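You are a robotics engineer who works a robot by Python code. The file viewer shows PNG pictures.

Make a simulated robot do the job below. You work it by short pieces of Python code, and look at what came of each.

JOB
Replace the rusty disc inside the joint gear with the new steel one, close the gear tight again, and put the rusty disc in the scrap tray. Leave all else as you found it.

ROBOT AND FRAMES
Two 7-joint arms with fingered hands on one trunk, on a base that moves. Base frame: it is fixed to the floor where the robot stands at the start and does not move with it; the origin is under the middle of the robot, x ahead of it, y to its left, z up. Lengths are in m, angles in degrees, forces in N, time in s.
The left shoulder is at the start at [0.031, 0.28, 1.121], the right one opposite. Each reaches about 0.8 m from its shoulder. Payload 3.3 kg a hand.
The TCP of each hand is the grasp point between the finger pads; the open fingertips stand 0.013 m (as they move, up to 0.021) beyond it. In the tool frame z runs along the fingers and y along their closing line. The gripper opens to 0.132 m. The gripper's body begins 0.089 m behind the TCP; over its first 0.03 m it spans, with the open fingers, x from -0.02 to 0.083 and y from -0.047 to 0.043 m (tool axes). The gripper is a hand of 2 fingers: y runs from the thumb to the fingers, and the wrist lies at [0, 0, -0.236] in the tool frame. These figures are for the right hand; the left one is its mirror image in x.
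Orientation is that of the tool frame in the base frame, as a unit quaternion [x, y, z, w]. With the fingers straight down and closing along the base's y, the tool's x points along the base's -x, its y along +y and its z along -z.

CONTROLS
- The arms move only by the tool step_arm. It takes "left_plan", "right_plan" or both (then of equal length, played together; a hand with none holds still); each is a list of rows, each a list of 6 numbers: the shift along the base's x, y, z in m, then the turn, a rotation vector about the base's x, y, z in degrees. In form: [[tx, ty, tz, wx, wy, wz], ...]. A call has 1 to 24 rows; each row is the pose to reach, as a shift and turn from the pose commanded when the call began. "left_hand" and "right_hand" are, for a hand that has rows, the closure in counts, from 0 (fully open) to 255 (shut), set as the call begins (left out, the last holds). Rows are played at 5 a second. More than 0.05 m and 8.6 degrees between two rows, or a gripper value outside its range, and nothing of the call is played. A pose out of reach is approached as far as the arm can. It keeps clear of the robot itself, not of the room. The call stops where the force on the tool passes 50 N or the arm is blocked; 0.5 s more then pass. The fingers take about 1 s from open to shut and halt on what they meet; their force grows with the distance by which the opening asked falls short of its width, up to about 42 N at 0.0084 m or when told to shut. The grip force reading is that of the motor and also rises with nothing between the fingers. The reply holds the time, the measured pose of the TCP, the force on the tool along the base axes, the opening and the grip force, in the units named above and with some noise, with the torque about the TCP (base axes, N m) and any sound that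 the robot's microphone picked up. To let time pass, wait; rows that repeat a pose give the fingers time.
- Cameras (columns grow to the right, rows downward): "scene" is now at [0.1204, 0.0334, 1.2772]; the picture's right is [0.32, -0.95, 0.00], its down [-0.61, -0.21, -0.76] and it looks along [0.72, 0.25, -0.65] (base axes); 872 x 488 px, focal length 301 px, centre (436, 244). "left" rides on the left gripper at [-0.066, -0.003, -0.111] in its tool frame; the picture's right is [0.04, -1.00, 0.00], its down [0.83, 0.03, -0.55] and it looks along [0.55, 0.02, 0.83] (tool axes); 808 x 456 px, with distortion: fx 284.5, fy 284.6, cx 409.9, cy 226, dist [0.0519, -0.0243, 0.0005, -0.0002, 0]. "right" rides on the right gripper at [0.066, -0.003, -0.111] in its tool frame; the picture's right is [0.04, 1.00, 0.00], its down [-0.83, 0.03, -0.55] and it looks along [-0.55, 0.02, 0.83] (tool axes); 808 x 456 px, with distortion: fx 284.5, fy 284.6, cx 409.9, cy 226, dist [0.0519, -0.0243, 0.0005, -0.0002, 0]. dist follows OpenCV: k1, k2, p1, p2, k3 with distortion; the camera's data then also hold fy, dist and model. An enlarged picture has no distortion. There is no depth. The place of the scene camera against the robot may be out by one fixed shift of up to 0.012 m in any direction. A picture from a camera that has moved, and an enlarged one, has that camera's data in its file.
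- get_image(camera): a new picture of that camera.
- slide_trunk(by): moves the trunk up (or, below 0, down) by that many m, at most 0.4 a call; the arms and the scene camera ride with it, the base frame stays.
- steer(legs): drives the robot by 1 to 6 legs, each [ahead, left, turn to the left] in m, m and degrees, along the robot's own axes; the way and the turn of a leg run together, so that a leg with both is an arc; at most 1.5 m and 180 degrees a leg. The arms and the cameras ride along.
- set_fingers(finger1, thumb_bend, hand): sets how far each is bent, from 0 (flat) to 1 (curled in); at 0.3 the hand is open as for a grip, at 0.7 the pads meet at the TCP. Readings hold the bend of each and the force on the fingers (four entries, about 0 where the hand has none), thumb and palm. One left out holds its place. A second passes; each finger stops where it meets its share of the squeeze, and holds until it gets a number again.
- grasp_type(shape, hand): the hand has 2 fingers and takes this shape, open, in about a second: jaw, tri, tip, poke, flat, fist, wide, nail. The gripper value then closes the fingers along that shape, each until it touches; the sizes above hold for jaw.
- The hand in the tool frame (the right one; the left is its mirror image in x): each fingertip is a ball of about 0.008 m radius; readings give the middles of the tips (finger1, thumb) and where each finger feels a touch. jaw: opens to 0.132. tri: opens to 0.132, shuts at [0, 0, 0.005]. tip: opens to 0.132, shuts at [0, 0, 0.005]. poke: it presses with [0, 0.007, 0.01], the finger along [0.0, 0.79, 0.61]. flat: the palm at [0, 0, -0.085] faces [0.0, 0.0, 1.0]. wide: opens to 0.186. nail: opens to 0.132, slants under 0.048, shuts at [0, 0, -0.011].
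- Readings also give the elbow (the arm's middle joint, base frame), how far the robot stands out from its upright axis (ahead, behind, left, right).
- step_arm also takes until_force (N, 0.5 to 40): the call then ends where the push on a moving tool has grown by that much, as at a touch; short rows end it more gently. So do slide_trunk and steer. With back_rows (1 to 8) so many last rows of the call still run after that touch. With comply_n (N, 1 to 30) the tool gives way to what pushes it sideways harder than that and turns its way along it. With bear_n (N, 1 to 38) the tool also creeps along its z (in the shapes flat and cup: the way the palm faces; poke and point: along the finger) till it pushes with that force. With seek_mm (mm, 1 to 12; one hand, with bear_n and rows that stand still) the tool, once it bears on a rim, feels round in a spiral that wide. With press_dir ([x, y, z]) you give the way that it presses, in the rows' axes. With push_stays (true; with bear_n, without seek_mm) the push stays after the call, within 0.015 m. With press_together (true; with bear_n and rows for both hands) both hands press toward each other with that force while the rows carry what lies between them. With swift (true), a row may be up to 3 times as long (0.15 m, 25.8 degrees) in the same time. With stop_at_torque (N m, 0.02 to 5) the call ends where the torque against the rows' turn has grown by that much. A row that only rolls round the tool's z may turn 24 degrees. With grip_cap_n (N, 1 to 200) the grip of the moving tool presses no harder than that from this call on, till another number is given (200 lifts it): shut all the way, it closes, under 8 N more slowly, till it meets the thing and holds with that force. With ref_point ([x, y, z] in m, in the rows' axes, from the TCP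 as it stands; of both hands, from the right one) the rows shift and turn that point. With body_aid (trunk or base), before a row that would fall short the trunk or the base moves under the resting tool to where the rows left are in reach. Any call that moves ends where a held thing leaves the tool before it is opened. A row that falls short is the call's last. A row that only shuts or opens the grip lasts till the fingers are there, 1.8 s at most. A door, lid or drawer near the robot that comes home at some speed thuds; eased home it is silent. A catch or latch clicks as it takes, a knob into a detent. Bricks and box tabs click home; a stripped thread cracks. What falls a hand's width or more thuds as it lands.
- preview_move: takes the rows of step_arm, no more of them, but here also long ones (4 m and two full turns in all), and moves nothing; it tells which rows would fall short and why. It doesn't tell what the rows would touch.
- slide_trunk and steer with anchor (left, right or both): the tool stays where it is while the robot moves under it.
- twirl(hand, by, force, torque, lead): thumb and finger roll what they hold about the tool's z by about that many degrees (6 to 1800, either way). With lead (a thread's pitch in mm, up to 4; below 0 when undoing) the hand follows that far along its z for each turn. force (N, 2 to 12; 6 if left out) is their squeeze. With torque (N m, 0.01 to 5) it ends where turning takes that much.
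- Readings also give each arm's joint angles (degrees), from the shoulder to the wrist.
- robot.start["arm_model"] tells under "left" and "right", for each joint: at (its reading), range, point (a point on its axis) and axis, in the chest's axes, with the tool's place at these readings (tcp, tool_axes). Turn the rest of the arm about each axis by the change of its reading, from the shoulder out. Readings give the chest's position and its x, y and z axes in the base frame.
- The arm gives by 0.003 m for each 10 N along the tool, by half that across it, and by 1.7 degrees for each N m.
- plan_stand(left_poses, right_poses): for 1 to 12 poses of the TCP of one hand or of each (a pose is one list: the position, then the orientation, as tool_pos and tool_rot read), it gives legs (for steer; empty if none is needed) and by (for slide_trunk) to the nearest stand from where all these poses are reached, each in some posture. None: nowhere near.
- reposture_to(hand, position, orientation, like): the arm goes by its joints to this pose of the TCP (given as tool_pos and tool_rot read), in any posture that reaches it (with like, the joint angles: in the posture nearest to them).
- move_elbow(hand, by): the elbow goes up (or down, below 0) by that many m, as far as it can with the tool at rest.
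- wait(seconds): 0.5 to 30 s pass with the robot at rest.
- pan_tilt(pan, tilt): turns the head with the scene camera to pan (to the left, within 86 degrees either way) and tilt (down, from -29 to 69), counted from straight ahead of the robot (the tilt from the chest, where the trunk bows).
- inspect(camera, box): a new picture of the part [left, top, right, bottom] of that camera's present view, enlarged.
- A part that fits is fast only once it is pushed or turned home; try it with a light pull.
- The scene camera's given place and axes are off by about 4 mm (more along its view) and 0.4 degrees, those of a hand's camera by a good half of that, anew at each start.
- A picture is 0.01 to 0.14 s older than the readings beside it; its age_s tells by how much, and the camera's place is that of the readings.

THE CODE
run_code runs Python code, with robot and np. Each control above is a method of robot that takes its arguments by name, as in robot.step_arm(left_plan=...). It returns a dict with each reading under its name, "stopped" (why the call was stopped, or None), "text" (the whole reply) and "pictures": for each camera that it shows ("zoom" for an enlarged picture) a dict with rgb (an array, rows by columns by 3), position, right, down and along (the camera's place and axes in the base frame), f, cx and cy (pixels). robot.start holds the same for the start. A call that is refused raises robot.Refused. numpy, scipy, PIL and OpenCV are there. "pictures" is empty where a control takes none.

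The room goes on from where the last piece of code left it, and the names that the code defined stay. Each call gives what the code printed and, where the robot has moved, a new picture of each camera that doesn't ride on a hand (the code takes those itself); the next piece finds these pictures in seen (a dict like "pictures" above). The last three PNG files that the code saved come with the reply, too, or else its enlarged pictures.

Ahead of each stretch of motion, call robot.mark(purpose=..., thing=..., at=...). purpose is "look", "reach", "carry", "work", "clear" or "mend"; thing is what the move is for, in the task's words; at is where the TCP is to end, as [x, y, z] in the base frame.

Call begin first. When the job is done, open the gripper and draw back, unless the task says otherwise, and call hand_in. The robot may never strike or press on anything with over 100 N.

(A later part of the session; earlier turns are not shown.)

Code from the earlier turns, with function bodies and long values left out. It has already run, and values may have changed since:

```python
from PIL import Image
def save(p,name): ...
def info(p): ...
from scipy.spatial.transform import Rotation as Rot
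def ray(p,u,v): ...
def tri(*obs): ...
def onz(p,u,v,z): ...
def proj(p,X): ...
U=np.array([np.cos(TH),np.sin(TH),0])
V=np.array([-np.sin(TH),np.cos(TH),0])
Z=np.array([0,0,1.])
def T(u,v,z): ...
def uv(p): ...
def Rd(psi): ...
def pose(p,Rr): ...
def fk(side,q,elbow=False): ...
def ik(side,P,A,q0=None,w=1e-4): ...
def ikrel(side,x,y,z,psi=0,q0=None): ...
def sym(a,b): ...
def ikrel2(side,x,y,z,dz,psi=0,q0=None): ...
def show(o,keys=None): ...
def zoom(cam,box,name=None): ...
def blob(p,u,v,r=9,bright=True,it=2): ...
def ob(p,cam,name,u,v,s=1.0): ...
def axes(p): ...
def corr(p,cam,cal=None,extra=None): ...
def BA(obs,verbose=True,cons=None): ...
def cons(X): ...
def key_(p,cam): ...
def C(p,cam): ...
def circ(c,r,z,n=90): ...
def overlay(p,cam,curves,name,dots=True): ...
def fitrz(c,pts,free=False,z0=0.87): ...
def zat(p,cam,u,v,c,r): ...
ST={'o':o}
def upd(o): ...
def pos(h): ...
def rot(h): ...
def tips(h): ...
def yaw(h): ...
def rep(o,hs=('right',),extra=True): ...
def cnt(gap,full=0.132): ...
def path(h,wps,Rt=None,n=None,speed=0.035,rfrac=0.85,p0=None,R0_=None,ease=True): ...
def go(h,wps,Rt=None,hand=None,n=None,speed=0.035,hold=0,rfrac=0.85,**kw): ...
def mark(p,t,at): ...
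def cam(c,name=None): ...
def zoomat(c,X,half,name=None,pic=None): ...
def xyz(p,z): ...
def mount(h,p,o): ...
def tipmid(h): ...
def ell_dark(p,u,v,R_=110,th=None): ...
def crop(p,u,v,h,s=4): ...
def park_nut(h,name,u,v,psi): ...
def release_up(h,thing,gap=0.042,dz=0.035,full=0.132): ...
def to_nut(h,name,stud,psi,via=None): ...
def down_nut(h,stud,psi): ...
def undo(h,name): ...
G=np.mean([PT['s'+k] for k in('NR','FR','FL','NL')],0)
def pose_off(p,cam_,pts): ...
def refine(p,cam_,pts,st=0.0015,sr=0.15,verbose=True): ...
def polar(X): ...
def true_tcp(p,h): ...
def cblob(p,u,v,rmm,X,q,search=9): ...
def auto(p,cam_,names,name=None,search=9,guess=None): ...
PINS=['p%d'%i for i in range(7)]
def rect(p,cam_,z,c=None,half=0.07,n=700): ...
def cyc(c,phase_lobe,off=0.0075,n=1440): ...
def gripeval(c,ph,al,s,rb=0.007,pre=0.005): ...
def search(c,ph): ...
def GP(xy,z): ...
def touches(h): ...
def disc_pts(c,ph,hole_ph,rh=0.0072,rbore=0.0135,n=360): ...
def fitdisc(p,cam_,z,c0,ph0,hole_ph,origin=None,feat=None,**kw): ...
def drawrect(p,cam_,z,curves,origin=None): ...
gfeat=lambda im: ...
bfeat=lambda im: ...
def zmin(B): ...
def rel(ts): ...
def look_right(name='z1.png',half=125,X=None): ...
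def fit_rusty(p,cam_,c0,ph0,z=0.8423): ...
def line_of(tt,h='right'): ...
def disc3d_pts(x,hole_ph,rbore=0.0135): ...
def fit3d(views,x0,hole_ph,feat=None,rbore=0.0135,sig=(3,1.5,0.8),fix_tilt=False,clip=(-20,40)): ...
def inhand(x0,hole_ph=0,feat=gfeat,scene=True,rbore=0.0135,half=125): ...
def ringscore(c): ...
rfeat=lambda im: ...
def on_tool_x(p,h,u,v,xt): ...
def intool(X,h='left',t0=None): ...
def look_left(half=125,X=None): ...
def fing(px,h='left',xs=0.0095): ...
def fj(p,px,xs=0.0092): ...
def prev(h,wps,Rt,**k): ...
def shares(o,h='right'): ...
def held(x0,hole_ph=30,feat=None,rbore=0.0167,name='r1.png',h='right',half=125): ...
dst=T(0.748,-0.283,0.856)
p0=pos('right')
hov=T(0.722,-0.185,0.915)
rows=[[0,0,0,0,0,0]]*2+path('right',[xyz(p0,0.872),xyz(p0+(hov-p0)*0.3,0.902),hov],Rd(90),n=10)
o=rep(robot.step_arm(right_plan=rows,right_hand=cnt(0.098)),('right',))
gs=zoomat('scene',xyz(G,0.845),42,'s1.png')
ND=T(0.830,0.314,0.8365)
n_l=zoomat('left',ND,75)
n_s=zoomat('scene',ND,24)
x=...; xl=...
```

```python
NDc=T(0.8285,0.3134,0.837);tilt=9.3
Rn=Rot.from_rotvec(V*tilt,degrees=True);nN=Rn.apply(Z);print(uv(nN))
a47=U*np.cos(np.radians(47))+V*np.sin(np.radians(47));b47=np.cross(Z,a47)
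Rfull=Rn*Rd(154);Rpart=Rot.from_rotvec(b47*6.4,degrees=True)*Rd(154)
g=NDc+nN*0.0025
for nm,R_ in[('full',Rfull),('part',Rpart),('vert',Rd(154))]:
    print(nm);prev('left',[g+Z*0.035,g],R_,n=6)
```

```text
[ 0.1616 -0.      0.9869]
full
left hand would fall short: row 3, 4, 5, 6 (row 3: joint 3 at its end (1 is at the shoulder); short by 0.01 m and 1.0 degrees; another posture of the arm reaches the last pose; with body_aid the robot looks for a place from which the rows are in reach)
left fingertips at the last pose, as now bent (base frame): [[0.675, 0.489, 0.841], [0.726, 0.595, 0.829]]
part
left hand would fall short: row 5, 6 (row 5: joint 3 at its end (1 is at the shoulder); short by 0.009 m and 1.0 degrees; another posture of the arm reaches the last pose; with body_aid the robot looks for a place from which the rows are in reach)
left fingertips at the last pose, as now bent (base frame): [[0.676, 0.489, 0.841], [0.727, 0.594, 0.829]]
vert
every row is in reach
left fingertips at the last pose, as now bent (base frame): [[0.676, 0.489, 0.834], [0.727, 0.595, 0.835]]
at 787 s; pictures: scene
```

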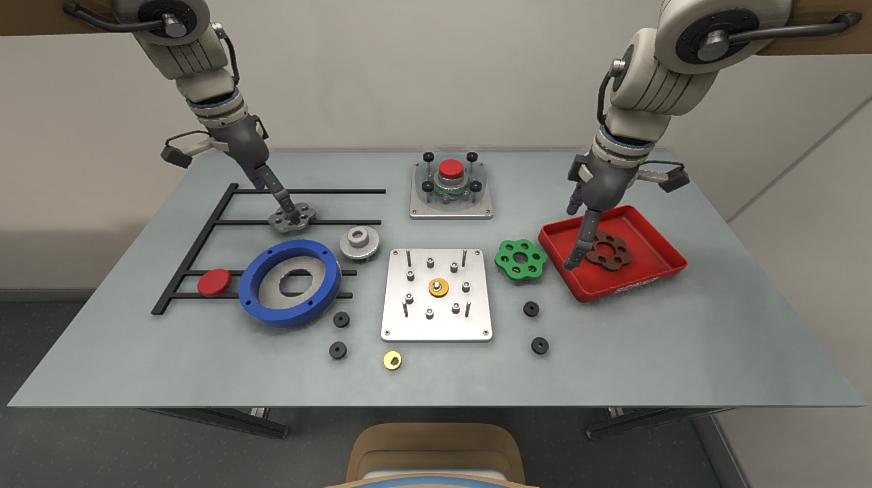

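```python
am=robot.start['arm_model']['left']
print(am if not isinstance(am,dict) else {k:(v if k!='joints' else [(j['at'],j['range']) for j in v]) for k,v in am.items()})
print(ST['o']['left_joint angles'],ST['o']['chest position'],ST['o']['chest axes'],ST['o']['left_elbow'])
print(robot.plan_stand(left_poses=[[*map(float,g),*map(float,Rfull.as_quat())]])['text'])
```

```text
{'at': [144.14, 45.79, -126.28, 107.84, -83.8, 32.69, -127.34], 'range': [[-66.0, 170.0], [-23.0, 147.0], [-147.0, 147.0], [2.0, 144.0], [-84.0, 84.0], [-115.0, 115.0], [-172.0, 172.0]], 'point': [[0.016, 0.212, 0.0012], [0.016, 0.278, 0.0013], [0.0515, 0.3405, 0.051], [0.1575, 0.4705, 0.1702], [0.305, 0.3355, 0.1754], [0.3387, 0.3589, 0.1177], [0.3418, 0.3591, 0.0628]], 'axis': [[0.0001, -1.0, -0.002], [-0.8125, -0.0012, 0.5829], [-0.4064, -0.7157, -0.568], [0.4077, 0.4142, -0.8137], [-0.6373, -0.5091, -0.5785], [-0.606, 0.7948, -0.0318], [-0.0564, -0.003, 0.9984]], 'slides': [False, False, False, False, False, False, False], 'tcp': [0.3521, 0.3596, -0.1182], 'tool_axes': [[-0.9984, -0.0003, -0.0564], [-0.0005, 1.0, 0.003], [0.0564, 0.003, -0.9984]]}
[121.9, 16.7, -133.5, 71.8, -65.4, 36.8, 9.1] [0.2904, 0.1193, 1.1365] [[0.9541, 0.2955, -0.0491], [-0.2959, 0.9552, -0.0001], [0.0469, 0.0146, 0.9988]] [0.4516, 0.5251, 1.2585]
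legs: [[0.075, 0.0, 0.0], [0.0, 0.0, -15.0]]
by: 0.0
at 787 s; pictures: scene
```

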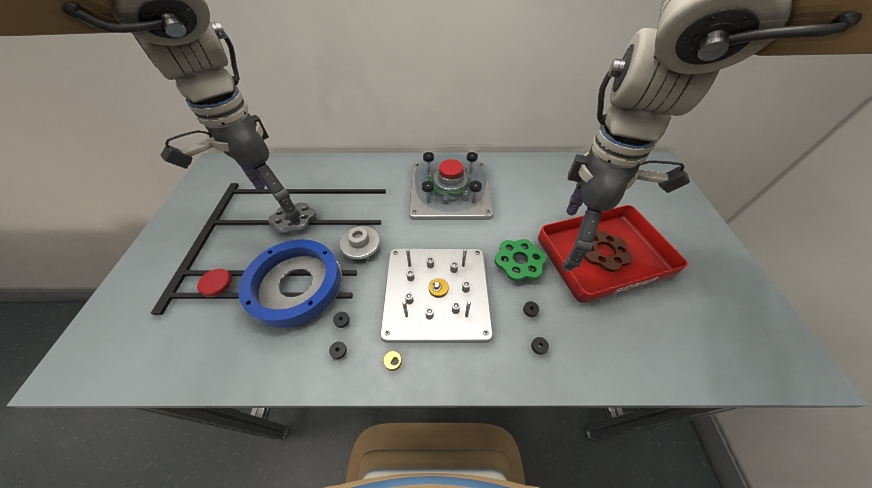

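```python
o=ST['o'];cpos=np.array(o['chest position']);CA=np.array(o['chest axes'])
def toch(P,R_,dz=0): return CA@(P-cpos-Z*dz),CA@R_.as_matrix()
q0=np.array(o['left_joint angles'])
P_,A_=fk('left',q0);print(P_,toch(pos('left'),rot('left'))[0])
for nm,R_ in[('full',Rfull),('part',Rpart),('vert',Rd(154))]:
    for dz in(-0.06,0,0.05,0.1):
        q_,e,ea=ik('left',*toch(g,R_,dz),q0,w=1e-3);print(nm,dz,q_.round(0),round(e,4),round(ea,2),fk('left',q_,True)[2][3].round(3))
print(fk('left',q0,True)[2][3])
```

```text
[ 0.4864  0.2683 -0.1941] [ 0.4891  0.2696 -0.1978]
full -0.06 [ 109.    3. -146.   35.  -73.   57.  -13.] 0.0111 5.11 [0.299 0.276 0.074]
full 0 [ 101.    2. -146.   31.  -68.   54.  -10.] 0.0094 4.3 [0.307 0.274 0.035]
full 0.05 [  94.    2. -146.   28.  -62.   52.   -7.] 0.0098 4.4 [0.308 0.272 0.002]
full 0.1 [  88.    2. -146.   25.  -57.   49.   -4.] 0.012 5.19 [ 0.307  0.271 -0.032]
part -0.06 [ 109.    5. -146.   35.  -69.   59.  -11.] 0.0026 1.19 [0.299 0.288 0.075]
part 0 [ 101.    5. -146.   31.  -63.   57.   -8.] 0.0008 0.37 [0.307 0.285 0.035]
part 0.05 [  94.    4. -146.   28.  -58.   54.   -6.] 0.0011 0.48 [0.309 0.283 0.   ]
part 0.1 [  87.    4. -146.   24.  -52.   52.   -3.] 0.0031 1.34 [ 0.306  0.281 -0.035]
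vert -0.06 [ 115.    8. -145.   52.  -59.   49.    3.] 0.0 0.0 [0.288 0.303 0.106]
vert 0 [ 108.    9. -143.   51.  -56.   42.    5.] 0.0 0.0 [0.299 0.308 0.07 ]
vert 0.05 [ 101.    9. -143.   48.  -52.   39.    6.] 0.0 0.0 [0.305 0.305 0.036]
vert 0.1 [  93.    6. -146.   41.  -46.   40.    7.] 0.0 0.0 [ 0.308  0.295 -0.004]
[0.2676 0.3418 0.1363]
at 787 s; pictures: none, as the robot has not moved
```

```python
def axis_pose(x,al):
    """x = disc fit; returns the lobe axis (3d, at phase+k60 nearest al) and the centre of the top"""
    ph=x[3]+60*np.round((al-x[3])/60);Rm=Rot.from_rotvec((U*x[4]+V*x[5])*np.pi/180)
    return Rm.apply(U*np.cos(np.radians(ph))+V*np.sin(np.radians(ph))),T(*(np.array(x[:3])/1000)),Rm.apply(Z)
def Rax(yv):
    """tool frame with y along yv and z as near down as can be"""
    yv=yv/np.linalg.norm(yv);zv=-Z+yv*(Z@yv);zv/=np.linalg.norm(zv)
    return Rot.from_matrix(np.c_[np.cross(yv,zv),yv,zv])
xN=np.array([828.5,313.4,837,47,0,9.3])
ax_,cN,nN=axis_pose(xN,287);Rg=Rax(ax_);zg=Rg.apply([0,0,1]);print(uv(ax_),uv(zg))
g=cN-nN*0.0035-zg*0.0129+ax_*0.001;print(uv(g))
prev('left',[g-zg*0.03,g+zg*0.004],Rg,n=12)
mark('reach','new steel disc',g)
o=go('left',[xyz(pos('left')+(g-pos('left'))*0.7,0.895),g-zg*0.020],Rg,hand=cnt(0.0745),hold=1,grip_cap_n=32)
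n_l=zoomat('left',cN,125)
xl=fit3d([(n_l,'left')],xN,30,rbore=0.0167);print(xl)
overlay(n_l,'left',[disc3d_pts(xl,30,0.0167)[2][::2]],'a1.png')
n_s=zoomat('scene',cN,24,'a2.png')
```

```text
[ 0.2885 -0.9563 -0.0472] [-0.0136  0.0452 -0.9989]
[0.8284 0.3119 0.8464]
every row is in reach
left fingertips at the last pose, as now bent (base frame): [[0.734, 0.492, 0.835], [0.668, 0.59, 0.841]]
t 791.0 stopped: None
  > left joints allow a turn about the tool's z of: [230.0, -130.0]
  > stops so far: 2, the hardest at 76 N
  left uvz [0.8295 0.3108 0.8668] yaw -146.3 zaxis [-0.01   0.044 -0.999] F [-0.7, -0.4, -0.6] Tq [0.01, 0.0, 0.01] gap 0.0747 grip 0.1 [0.1, 0.0, 0.0, 0.1, 0.1, 0.0]
    tips [[0.0005, 0.0449, 0.0056], [0.0001, -0.0457, 0.0054]] q [106.0, 5.9, -131.6, 38.8, -76.0, 37.4, 48.8]
[829.4158 312.4984 836.1751  47.0322  -0.3739   9.9   ]
at 791 s; pictures: scene, a1.png, a2.png
```

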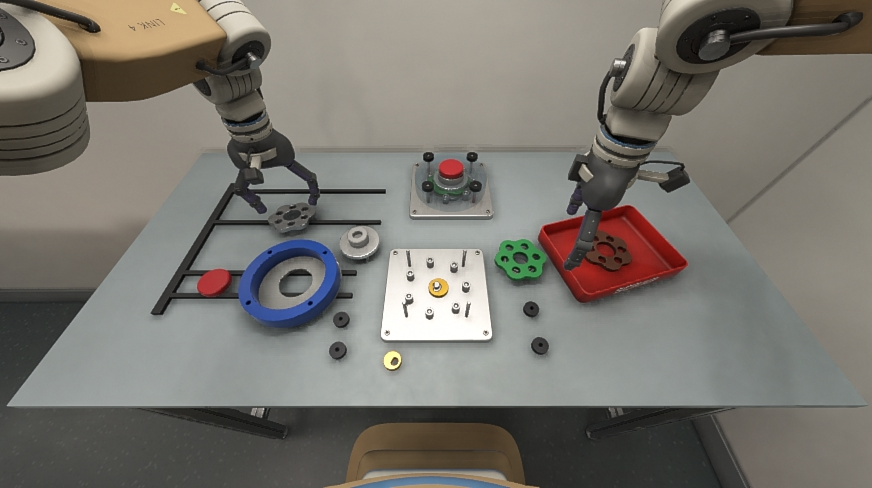

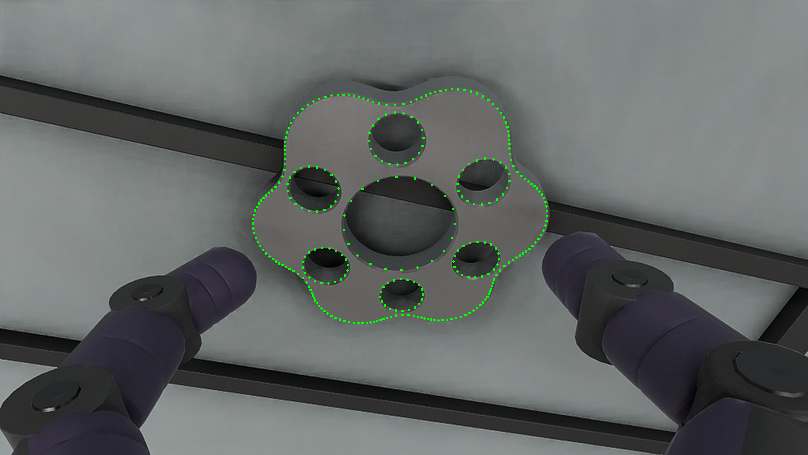

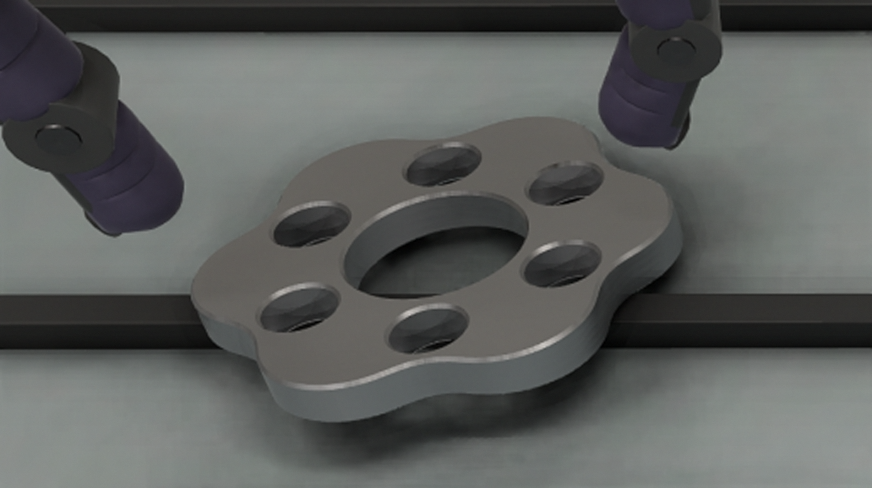

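```python
xN=xl.copy();ax_,cN,nN=axis_pose(xN,287);Rg=Rax(ax_);zg=Rg.apply([0,0,1])
g=cN-nN*0.0035-zg*0.0139+ax_*0.0008;print(uv(g))
o=go('left',[g-zg*0.008,g+zg*0.0038],Rg,n=7,hold=2,until_force=13)
print(o['left_bend'],touches('left'),[uv(t_) for t_ in tips('left')],shares(o,'left'))
x1=held(xN,h='left',name='a1.png')
ax_,cN,nN=axis_pose(x1,287);tp=tips('left');Rl=rot('left').inv()
print('lobe tips in tool frame',[Rl.apply(cN-nN*0.003+s_*0.044*ax_-pos('left')).round(4) for s_ in(1,-1)])
n_s=zoomat('scene',cN,24,'a2.png')
```

```text
[0.8292 0.3111 0.8466]
t 792.9 stopped: None
  > left_mean force: [0.08, -1.0, 8.05]
  > left_touch: [[0.0004, 0.0424, 0.0102], [-0.0009, -0.0465, 0.0102]]
  > right_mean force: [0.4, -0.14, 0.02]
  > left joints allow a turn about the tool's z of: [240.0, -140.0]
  > stops so far: 2, the hardest at 76 N
  left uvz [0.8289 0.3105 0.8455] yaw -145.9 zaxis [-0.016  0.048 -0.999] F [0.8, -1.4, 7.9] Tq [0.15, 0.08, 0.02] gap 0.0758 grip 0.0 [2.1, 0.0, 0.0, 0.0, 6.0, 0.0]
    tips [[0.0003, 0.046, 0.0052], [0.0001, -0.0457, 0.0054]] q [103.1, 5.3, -132.0, 37.1, -74.5, 36.6, 49.4]
[0.47, 0.47] [array([0.8416, 0.2706, 0.8332]), array([0.8142, 0.3551, 0.8377])] [array([0.8426, 0.2669, 0.838 ]), array([0.8155, 0.3544, 0.8424])] [2.2 5.9]
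disc [828.07 313.71 836.03  46.99  -0.18   6.53] rel TCP [-0.83  3.19 -9.47]
lobe tips in tool frame [array([-0.0003,  0.0412,  0.0117]), array([-0.    , -0.0467,  0.0135])]
at 793 s; pictures: scene, a1.png, a2.png
```

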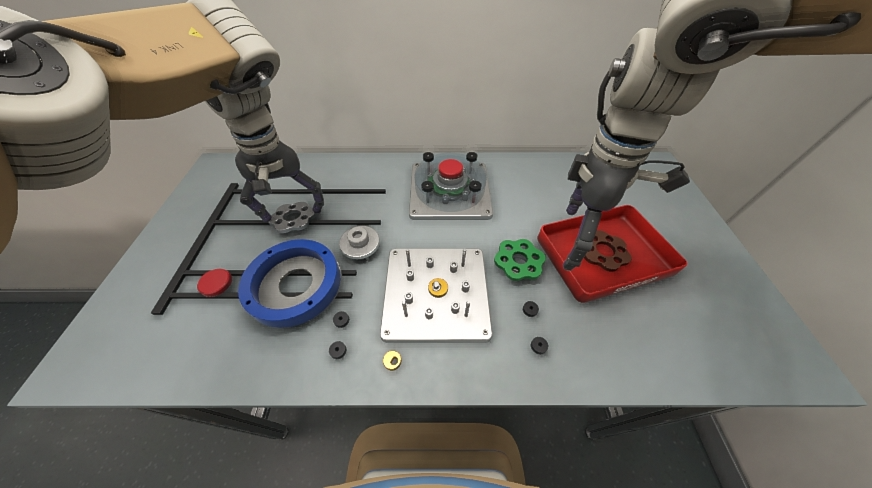

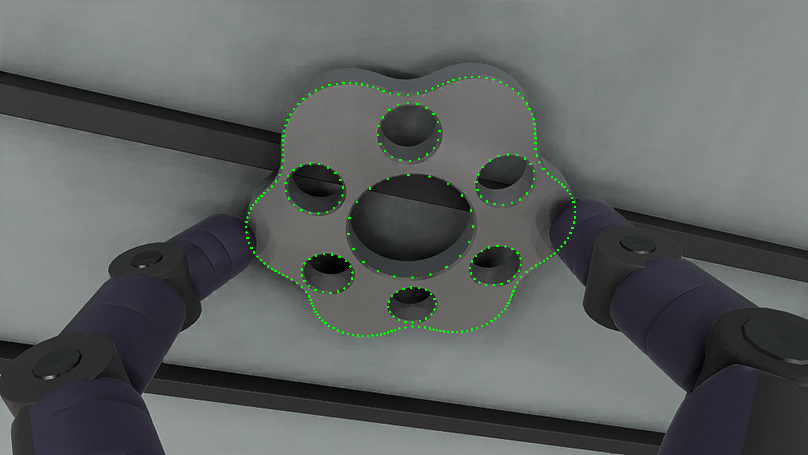

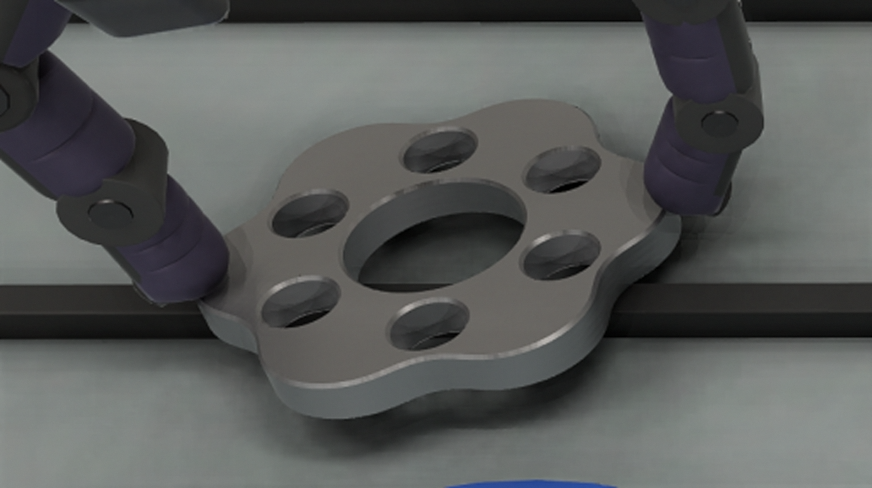

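```python
yv=rot('left').apply([0,1,0]);dv=-yv*0.0018-Z*0.0006
o=rep(robot.step_arm(left_plan=[[*(dv*0.6),0,0,0]]+[[*dv,0,0,0]]*5,left_hand=cnt(0.054),grip_cap_n=32),('left',))
print(o['left_bend'],touches('left'),[uv(t_) for t_ in tips('left')],shares(o,'left'))
x1=held(x1,h='left',name='a1.png')
n_s=zoomat('scene',cN,24,'a2.png')
```

```text
t 794.2 stopped: None
  > left_mean force: [2.27, -2.3, 8.27]
  > left_touch: [[0.0008, 0.0363, 0.0078], [-0.0004, -0.0408, 0.0108]]
  > right_mean force: [-0.13, 0.32, -0.11]
  > left joints allow a turn about the tool's z of: [240.0, -140.0]
  > stops so far: 2, the hardest at 76 N
  left uvz [0.8277 0.3103 0.8453] yaw -146.1 zaxis [-0.016  0.052 -0.999] F [2.0, -2.0, 8.3] Tq [0.16, 0.1, -0.06] gap 0.0678 grip 4.6 [3.6, 0.0, 0.1, 0.0, 6.9, 0.0]
    tips [[-0.0002, 0.0399, 0.0027], [0.0, -0.038, 0.0023]] q [103.1, 5.8, -131.3, 37.8, -74.6, 35.8, 49.3]
[0.51, 0.47] [array([0.8388, 0.2762, 0.8355]), array([0.8153, 0.3497, 0.8367])] [array([0.839 , 0.2722, 0.8404]), array([0.8166, 0.3467, 0.8451])] [1.6 6.6]
disc [826.51 320.86 837.3   48.93   0.07  -0.17] rel TCP [-1.17 10.6  -8.  ]
at 794 s; pictures: scene, a1.png, a2.png
```

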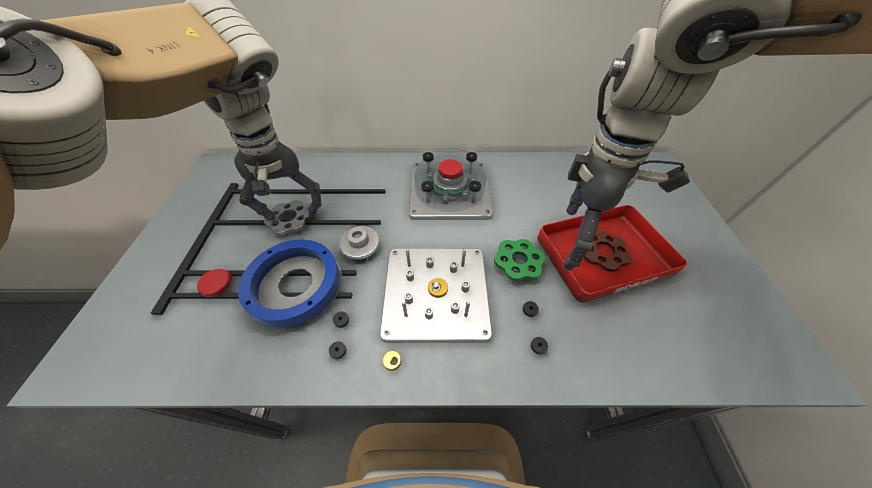

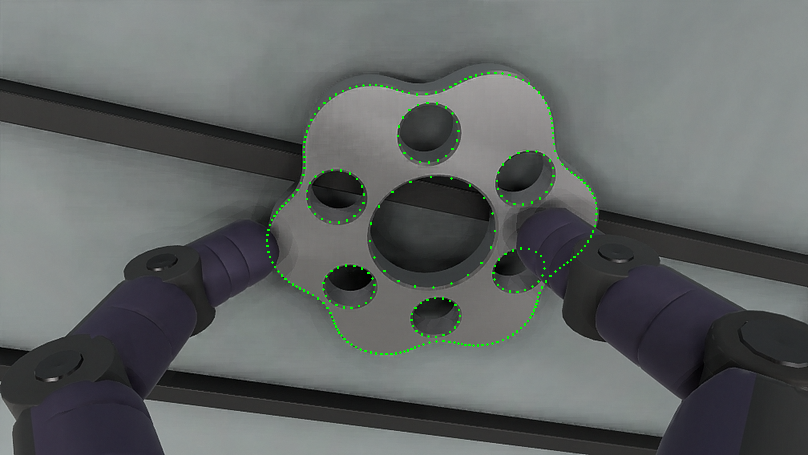

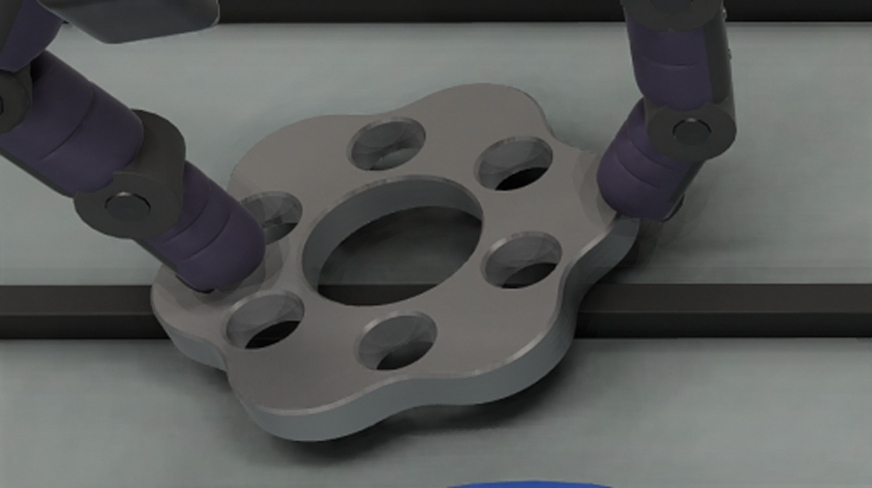

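```python
mark('mend','new steel disc',T(0.827,0.320,0.862))
yv=rot('left').apply([0,1,0])
o=rep(robot.step_arm(left_plan=[[*(Z*z-yv*s_),0,0,0] for z,s_ in ((0.002,0),(0.004,0),(0.007,0),(0.012,0.003),(0.017,0.008),(0.019,0.010))]),('left',))
o=rep(robot.grasp_type(shape='tip',hand='left'),('left',))
xN=held([826.8,321,836.5,49,0,9.5],h='left',name='a1.png')
n_s=zoomat('scene',cN,24,'a2.png')
```

```text
t 795.6 stopped: stopped in row 5 (left hand): the held thing left the tool; the commanded pose is now the measured one
  > left joints allow a turn about the tool's z of: [240.0, -140.0]
  > stops so far: 2, the hardest at 76 N
  > stopped in row 5 (left hand): the held thing left the tool; the commanded pose is now the measured one
  left uvz [0.8282 0.315  0.8508] yaw -146.1 zaxis [-0.018  0.046 -0.999] F [-0.2, -0.3, 0.2] Tq [-0.01, -0.01, 0.01] gap 0.066 grip 10.2 [0.0, 0.0, 0.0, 0.0, 0.0, 0.1]
    tips [[-0.0004, 0.0292, 0.001], [0.0007, -0.0331, 0.001]] q [103.8, 6.1, -131.4, 37.7, -75.2, 36.4, 48.6]
t 796.5 stopped: None
  > stops so far: 2, the hardest at 76 N
  left uvz [0.8281 0.3151 0.8509] yaw -146.0 zaxis [-0.018  0.046 -0.999] F [-0.1, 0.0, -0.8] Tq [-0.03, 0.0, 0.02] gap 0.1291 grip 0.0 [0.0, 0.0, 0.1, 0.1, 0.0, 0.0]
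    tips [[0.0001, 0.07, 0.0057], [-0.0002, -0.075, 0.0052]] q [103.8, 6.1, -131.3, 37.7, -75.2, 36.3, 48.7]
disc [826.43 323.81 836.67  49.37  -0.11  10.2 ] rel TCP [ -1.7    8.66 -14.23]
at 797 s; pictures: scene, a1.png, a2.png
```

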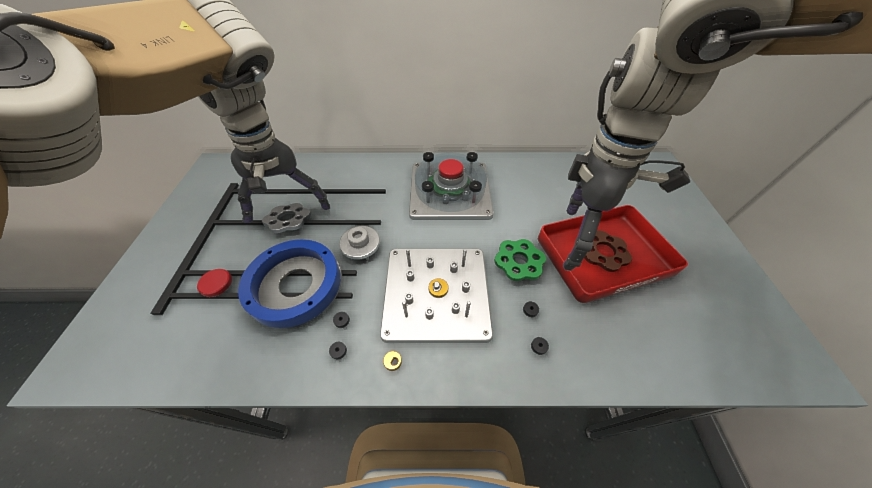

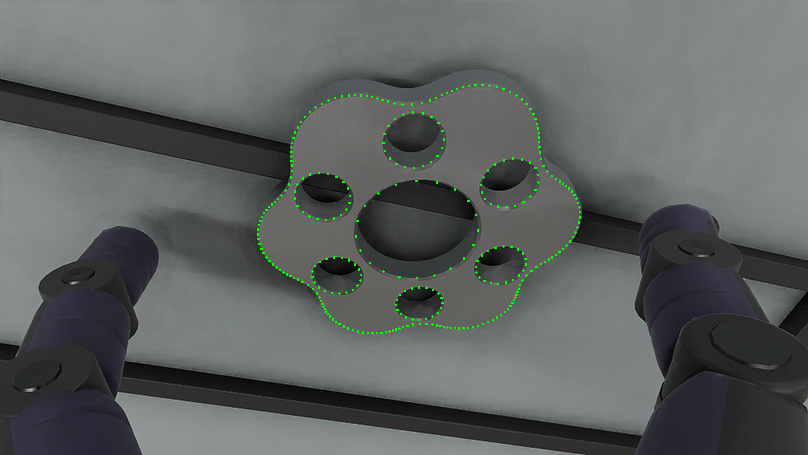

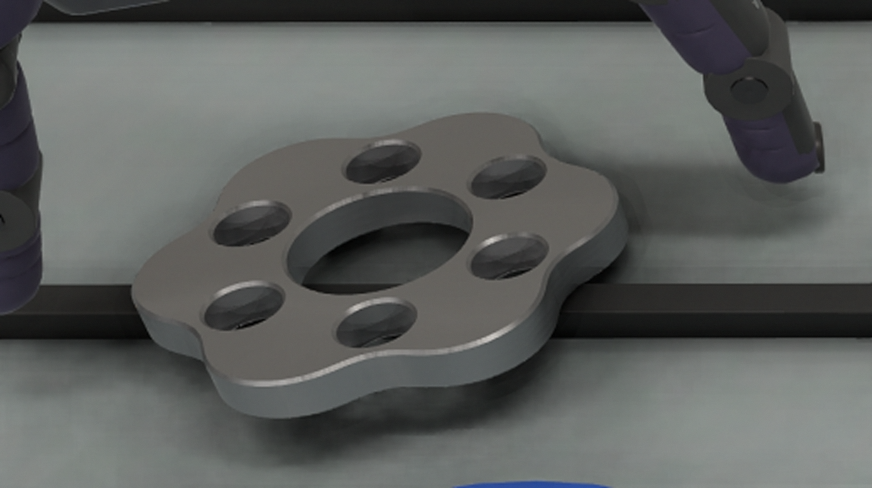

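```python
o=ST['o'];print(o['t'],o['left_shape'],o['left_finger_gap'],uv(pos('left')),uv(pos('right')),xN)
xN=held(xN,h='left',name='a1.png')
s=cam('scene','s0.png')
```

```text
796.5 tip 0.1291 [0.8281 0.3151 0.8509] [ 0.7222 -0.1837  0.9107] [826.4269 323.8119 836.6653  49.3721  -0.1137  10.1959]
disc [826.43 323.84 836.58  49.39  -0.15  10.1 ] rel TCP [ -1.69   8.69 -14.32]
at 797 s; pictures: a1.png, s0.png
```

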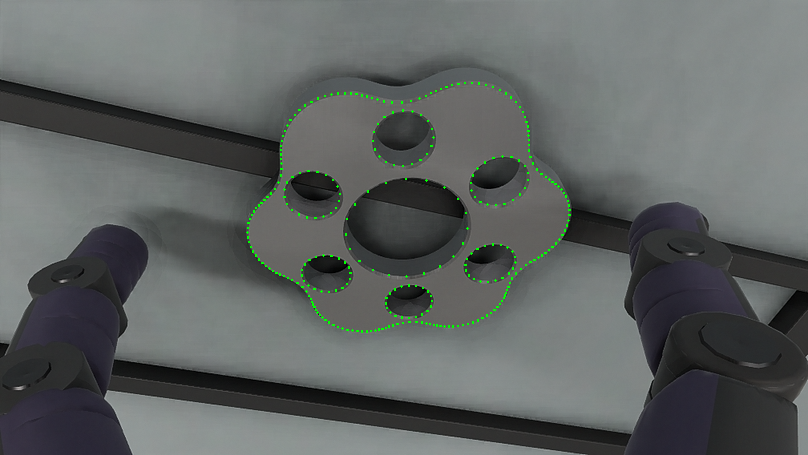

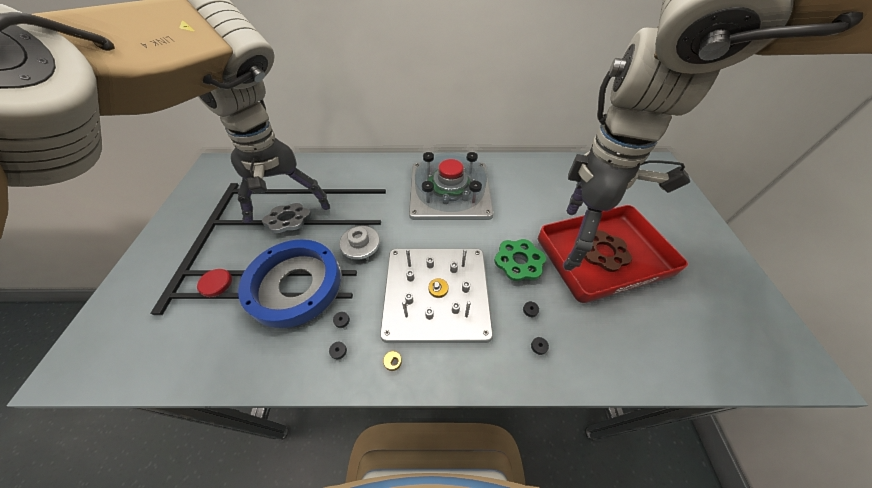

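```python
ax_,cN,nN=axis_pose(xN,289);Rg=Rax(ax_);Rg=Rg*Rot.from_rotvec([0,0,0]);zg=Rg.apply([0,0,1])
g=cN-nN*0.0035-zg*0.0139;print(uv(g),uv(ax_))
mark('reach','new steel disc',g)
o=go('left',[g-zg*0.010],Rg,hand=cnt(0.072),n=3,hold=2,grip_cap_n=32)
xN=held(xN,h='left',name='a1.png')
def lobes_tool(x,al,h):
    ax_,cN,nN=axis_pose(x,al);Rl=rot(h).inv()
    L=np.array([Rl.apply(cN-nN*0.003+s_*0.044*ax_-pos(h)) for s_ in(1,-1)]);print('lobe tips in tool frame',L.round(4).tolist(),'mid',L.mean(0).round(4));return L
L_=lobes_tool(xN,289,'left')
```

```text
[0.8261 0.3231 0.847 ] [ 0.3271 -0.9433 -0.0557]
t 798.0 stopped: None
  > left_mean force: [0.01, 0.41, -0.12]
  > right_mean force: [0.12, 0.02, -0.33]
  > left joints allow a turn about the tool's z of: [240.0, -130.0]
  > stops so far: 2, the hardest at 76 N
  left uvz [0.826  0.3221 0.8567] yaw -144.0 zaxis [-0.015  0.058 -0.998] F [0.1, -0.1, 0.0] Tq [0.01, 0.0, 0.0] gap 0.0733 grip 0.1 [0.0, 0.1, 0.0, 0.0, 0.0, 0.1]
    tips [[-0.0008, 0.0416, 0.0054], [0.0005, -0.0469, 0.0041]] q [105.5, 8.1, -131.6, 42.0, -74.2, 35.3, 52.6]
disc [826.82 323.34 836.01  49.51  -0.08  10.17] rel TCP [  0.86   1.25 -20.69]
lobe tips in tool frame [[0.0008, 0.0443, 0.0236], [0.0004, -0.0437, 0.0237]] mid [0.0006 0.0003 0.0237]
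at 798 s; pictures: scene, a1.png
```

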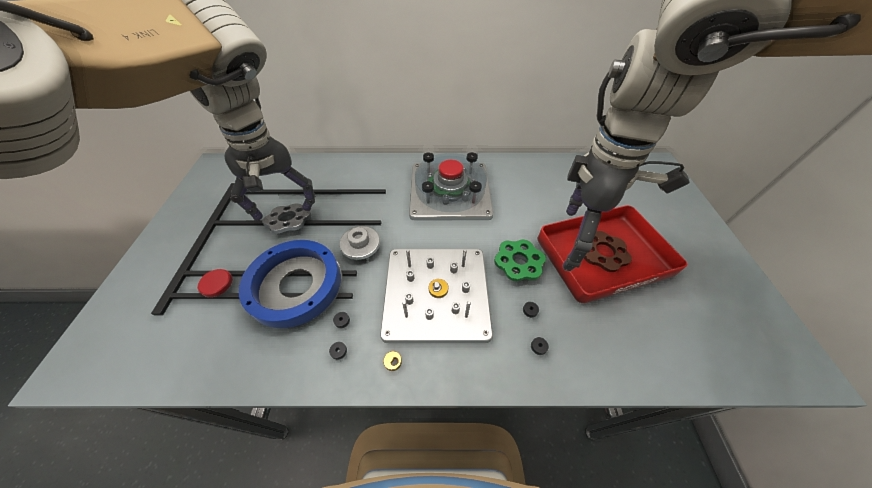

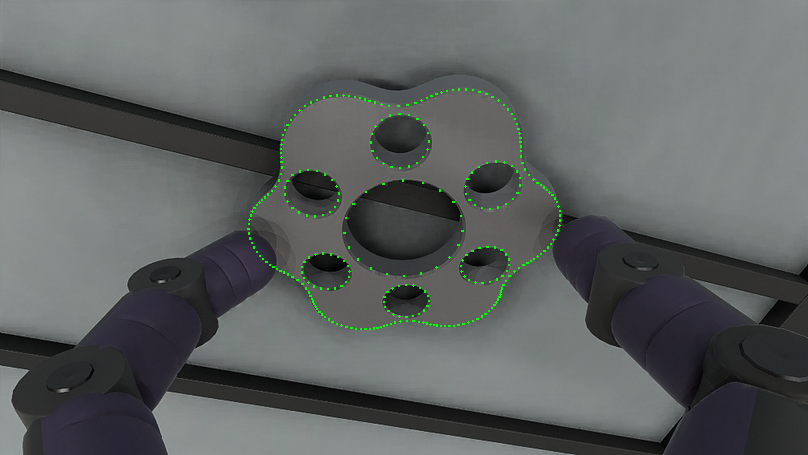

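```python
yv=rot('left').apply([0,1,0]);xv=rot('left').apply([1,0,0]);zg=rot('left').apply([0,0,1])
dv=yv*0.0024+xv*0.0005+zg*0.0045
o=rep(robot.step_arm(left_plan=[[*(dv*0.5),0,0,0],[*dv,0,0,0],[*dv,0,0,0]]),('left',))
xN=held(xN,h='left',name='a1.png');L_=lobes_tool(xN,289,'left')
n_s=zoomat('scene',cN,24,'a2.png')
```

```text
t 799.0 stopped: None
  > left joints allow a turn about the tool's z of: [240.0, -130.0]
  > stops so far: 2, the hardest at 76 N
  left uvz [0.8283 0.3209 0.8526] yaw -144.0 zaxis [-0.015  0.058 -0.998] F [-0.8, 0.2, -0.1] Tq [0.0, 0.0, -0.01] gap 0.0721 grip 0.1 [0.0, 0.1, 0.0, 0.1, 0.0, 0.0]
    tips [[-0.0005, 0.0434, 0.0048], [-0.0003, -0.0447, 0.005]] q [104.8, 7.5, -132.0, 41.0, -73.7, 35.6, 52.6]
disc [828.22 323.13 836.05  49.31  -0.05   9.95] rel TCP [ -0.11   2.19 -16.55]
lobe tips in tool frame [[0.0001, 0.0429, 0.0195], [-0.0, -0.0451, 0.0197]] mid [ 0.     -0.0011  0.0196]
at 799 s; pictures: scene, a1.png, a2.png
```

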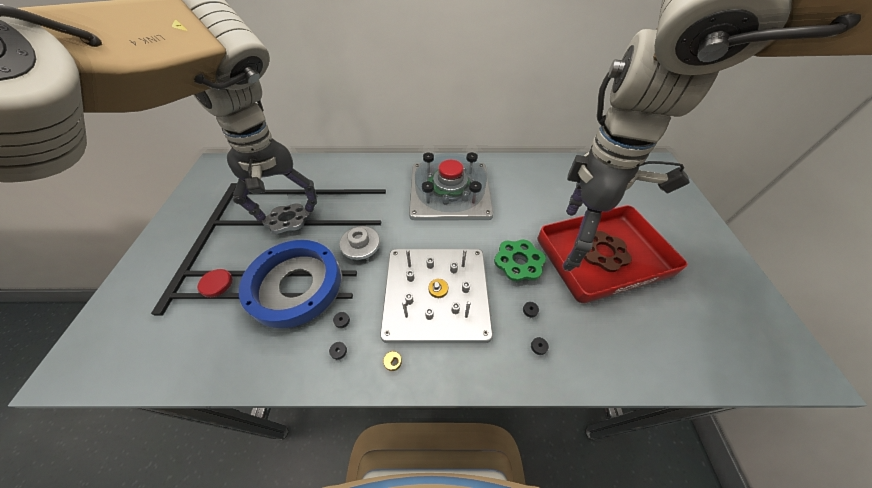

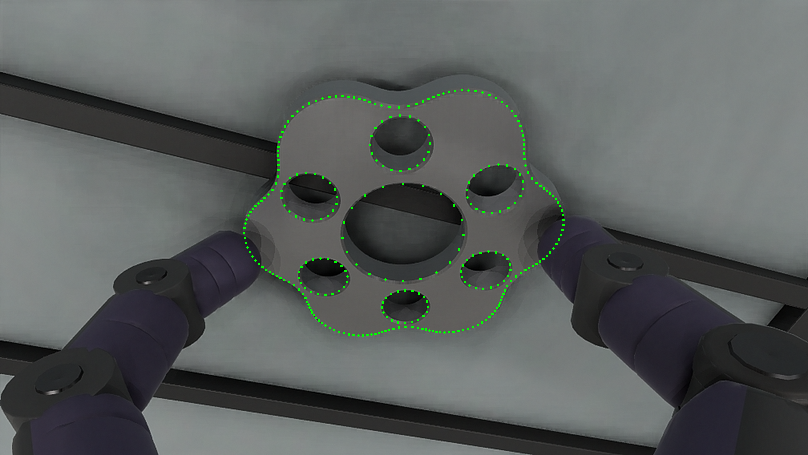

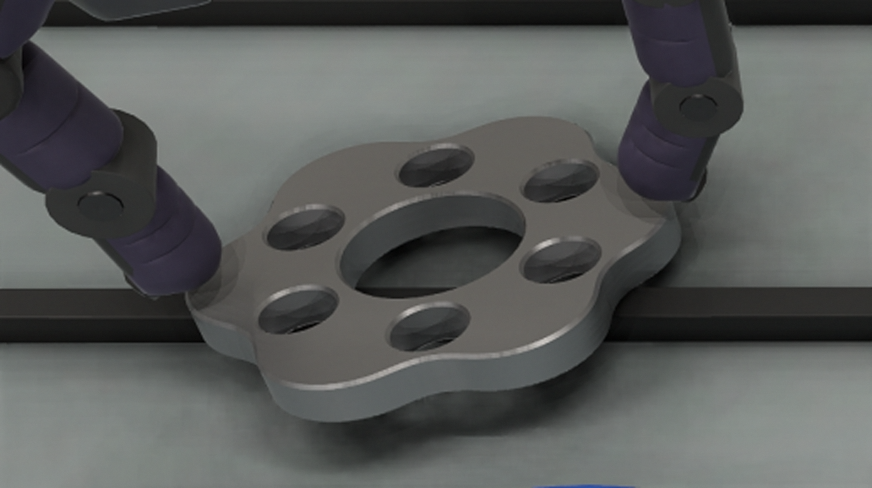

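```python
zg=rot('left').apply([0,0,1]);dv=zg*0.0103
o=rep(robot.step_arm(left_plan=[[*(dv*k),0,0,0] for k in(0.3,0.55,0.8,1,1,1)],until_force=14),('left',))
print(o['left_bend'],touches('left'),[uv(t_) for t_ in tips('left')],shares(o,'left'))
xN=held(xN,h='left',name='a1.png');L_=lobes_tool(xN,289,'left')
n_s=zoomat('scene',cN,24,'a2.png')
```

```text
t 800.7 stopped: None
  > left_mean force: [-0.23, -2.72, 7.77]
  > left_touch: [[0.0012, 0.0408, 0.0057], [-0.0006, -0.045, 0.0125]]
  > right_mean force: [0.08, 0.09, 0.02]
  > left joints allow a turn about the tool's z of: [240.0, -130.0]
  > stops so far: 2, the hardest at 76 N
  left uvz [0.8275 0.3204 0.8448] yaw -144.0 zaxis [-0.017  0.06  -0.998] F [-0.6, -3.4, 6.6] Tq [0.15, 0.11, 0.02] gap 0.0728 grip 10.1 [8.1, 0.1, 0.0, 0.0, 9.8, 0.1]
    tips [[0.0002, 0.0457, 0.0048], [-0.0003, -0.0445, 0.0043]] q [103.7, 7.3, -132.0, 40.7, -73.2, 35.1, 52.9]
[0.47, 0.48] [array([0.8418, 0.2826, 0.8366]), array([0.8121, 0.3634, 0.8351])] [array([0.8425, 0.2776, 0.8372]), array([0.8127, 0.3625, 0.8433])] [1.8 6. ]
disc [825.75 323.84 836.92  49.34  -0.17  -0.6 ] rel TCP [-1.78  3.48 -7.88]
lobe tips in tool frame [[-0.0003, 0.0407, 0.0081], [-0.0008, -0.0471, 0.0141]] mid [-0.0006 -0.0032  0.0111]
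at 801 s; pictures: scene, a1.png, a2.png
```

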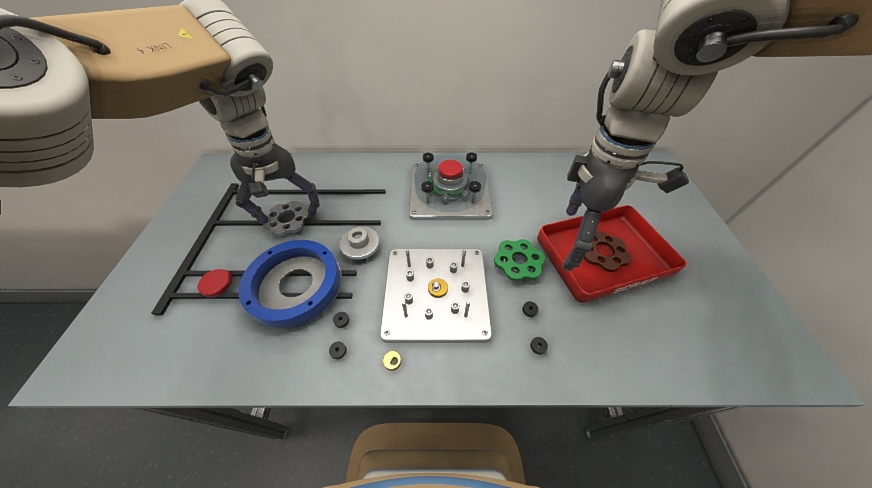

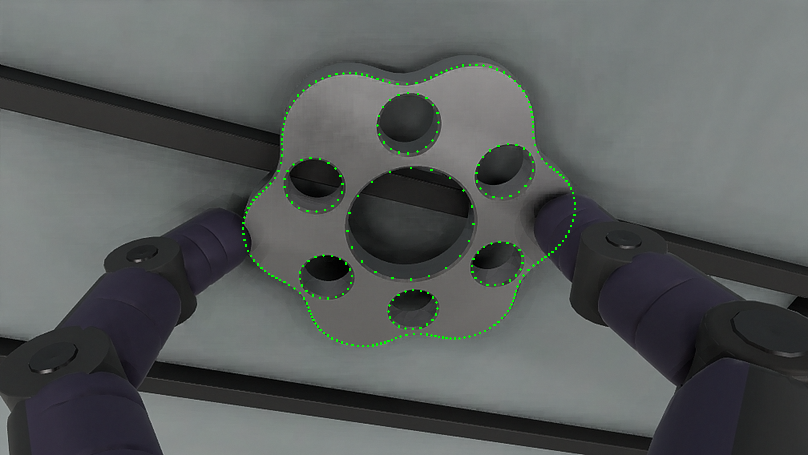

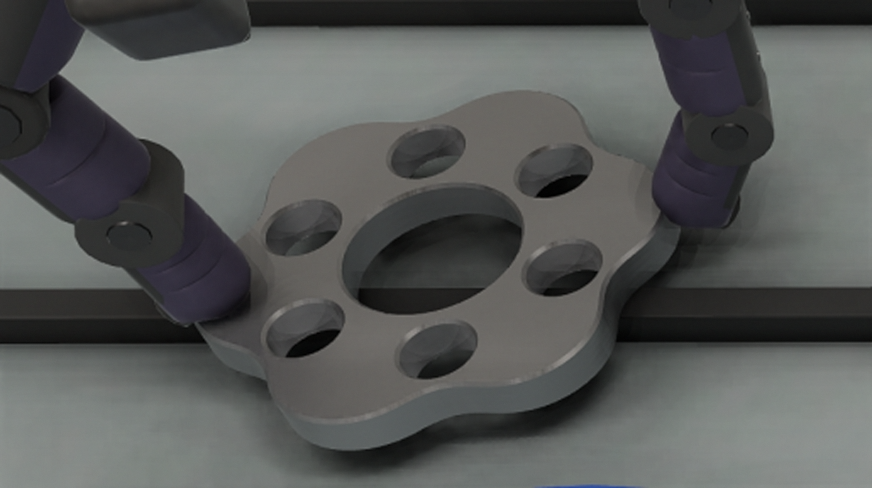

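```python
xv=rot('left').apply([1,0,0]);tp=tips('left');ref=[float(x) for x in tp[1]-pos('left')]
w=xv*-3.0
o=rep(robot.step_arm(left_plan=[[0,0,0,*(w*k)] for k in(0.3,0.6,0.85,1,1,1)],ref_point=ref),('left',))
print(o['left_bend'],touches('left'),[uv(t_) for t_ in tips('left')],shares(o,'left'))
xN=held(xN,h='left',name='a1.png');L_=lobes_tool(xN,289,'left')
n_s=zoomat('scene',cN,24,'a2.png')
```

```text
t 802.3 stopped: None
  > left_mean force: [0.12, -0.76, 6.75]
  > left_touch: [[0.0013, 0.0398, 0.0104], [0.0003, -0.0444, 0.011]]
  > right_mean force: [-0.01, 0.0, 0.11]
  > left joints allow a turn about the tool's z of: [240.0, -130.0]
  > stops so far: 2, the hardest at 76 N
  left uvz [0.826  0.32   0.8476] yaw -144.1 zaxis [-0.     0.012 -1.   ] F [0.1, 0.1, 6.9] Tq [0.14, 0.11, -0.02] gap 0.0713 grip 0.9 [1.9, 0.0, 0.2, 0.1, 6.7, 0.0]
    tips [[0.0, 0.0443, 0.0052], [-0.0003, -0.0445, 0.0043]] q [104.6, 11.9, -127.3, 45.3, -72.6, 31.8, 53.3]
[0.48, 0.49] [array([0.8402, 0.2829, 0.8368]), array([0.812 , 0.3622, 0.8371])] [array([0.8404, 0.2781, 0.8419]), array([0.8114, 0.362 , 0.8438])] [1.4 5.4]
disc [826.7  325.74 835.52  49.77   0.18  -0.51] rel TCP [  0.66   5.77 -12.08]
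lobe tips in tool frame [[0.0031, 0.0389, 0.0146], [0.0018, -0.0491, 0.0157]] mid [ 0.0025 -0.0051  0.0152]
at 802 s; pictures: scene, a1.png, a2.png
```

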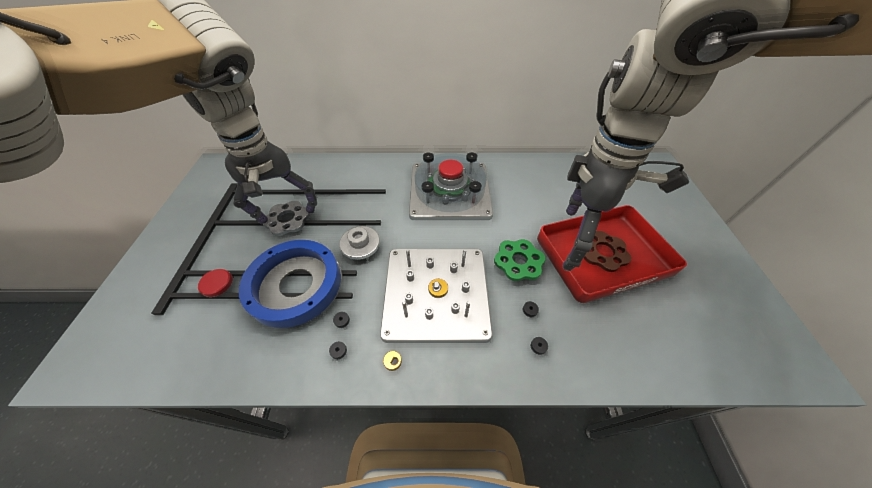

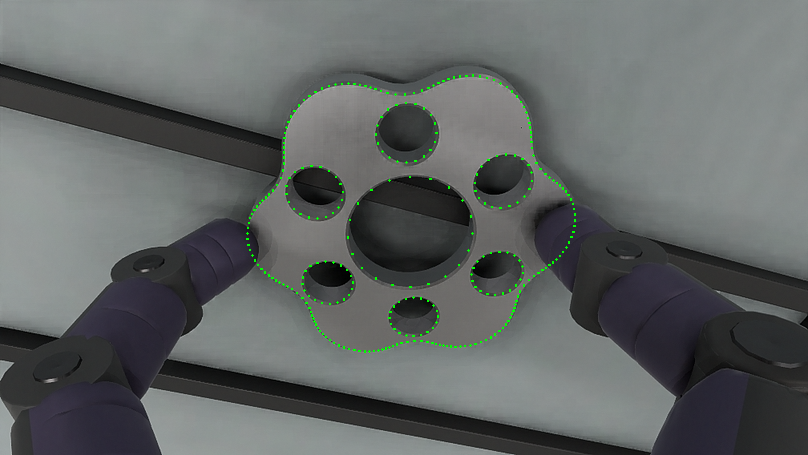

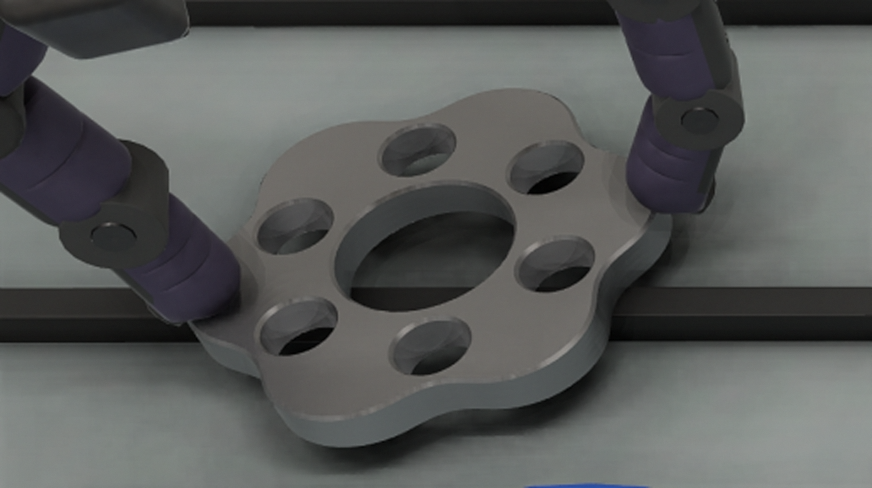

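```python
dv=-Z*0.0014+rot('left').apply([0.0008,-0.001,0])
o=robot.step_arm(left_plan=[[*(dv*0.6),0,0,0],[*dv,0,0,0]]);upd(o)
o=rep(robot.step_arm(left_plan=[[0,0,0,0,0,0]]*5,left_hand=cnt(0.054),grip_cap_n=32),('left',))
print(o['left_bend'],touches('left'),[uv(t_) for t_ in tips('left')],shares(o,'left'))
xN=held(xN,h='left',name='a1.png');L_=lobes_tool(xN,289,'left')
n_s=zoomat('scene',cN,24,'a2.png')
```

```text
t 804.1 stopped: None
  > left_mean force: [-1.8, -1.37, 10.12]
  > left_touch: [[0.001, 0.0393, 0.0098], [-0.0003, -0.0447, 0.0107]]
  > right_mean force: [0.2, -0.04, -0.29]
  > left joints allow a turn about the tool's z of: [240.0, -130.0]
  > stops so far: 2, the hardest at 76 N
  left uvz [0.8264 0.3203 0.8473] yaw -144.0 zaxis [-0.     0.012 -1.   ] F [-2.1, -1.6, 10.0] Tq [0.2, 0.18, -0.03] gap 0.07 grip 4.9 [5.1, 0.0, 0.1, 0.0, 11.8, 0.0]
    tips [[0.0001, 0.0443, 0.0049], [-0.0003, -0.0445, 0.0043]] q [104.4, 11.5, -127.8, 44.5, -72.5, 32.4, 53.0]
[0.48, 0.48] [array([0.8401, 0.2836, 0.8371]), array([0.8115, 0.3626, 0.8371])] [array([0.8409, 0.2785, 0.8419]), array([0.8116, 0.3623, 0.8435])] [2.1 8.1]
disc [826.64 325.81 835.5   49.87   0.31  -0.32] rel TCP [  0.29   5.52 -11.8 ]
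lobe tips in tool frame [[0.0027, 0.039, 0.0145], [0.0014, -0.049, 0.0152]] mid [ 0.002  -0.005   0.0149]
at 804 s; pictures: scene, a1.png, a2.png
```

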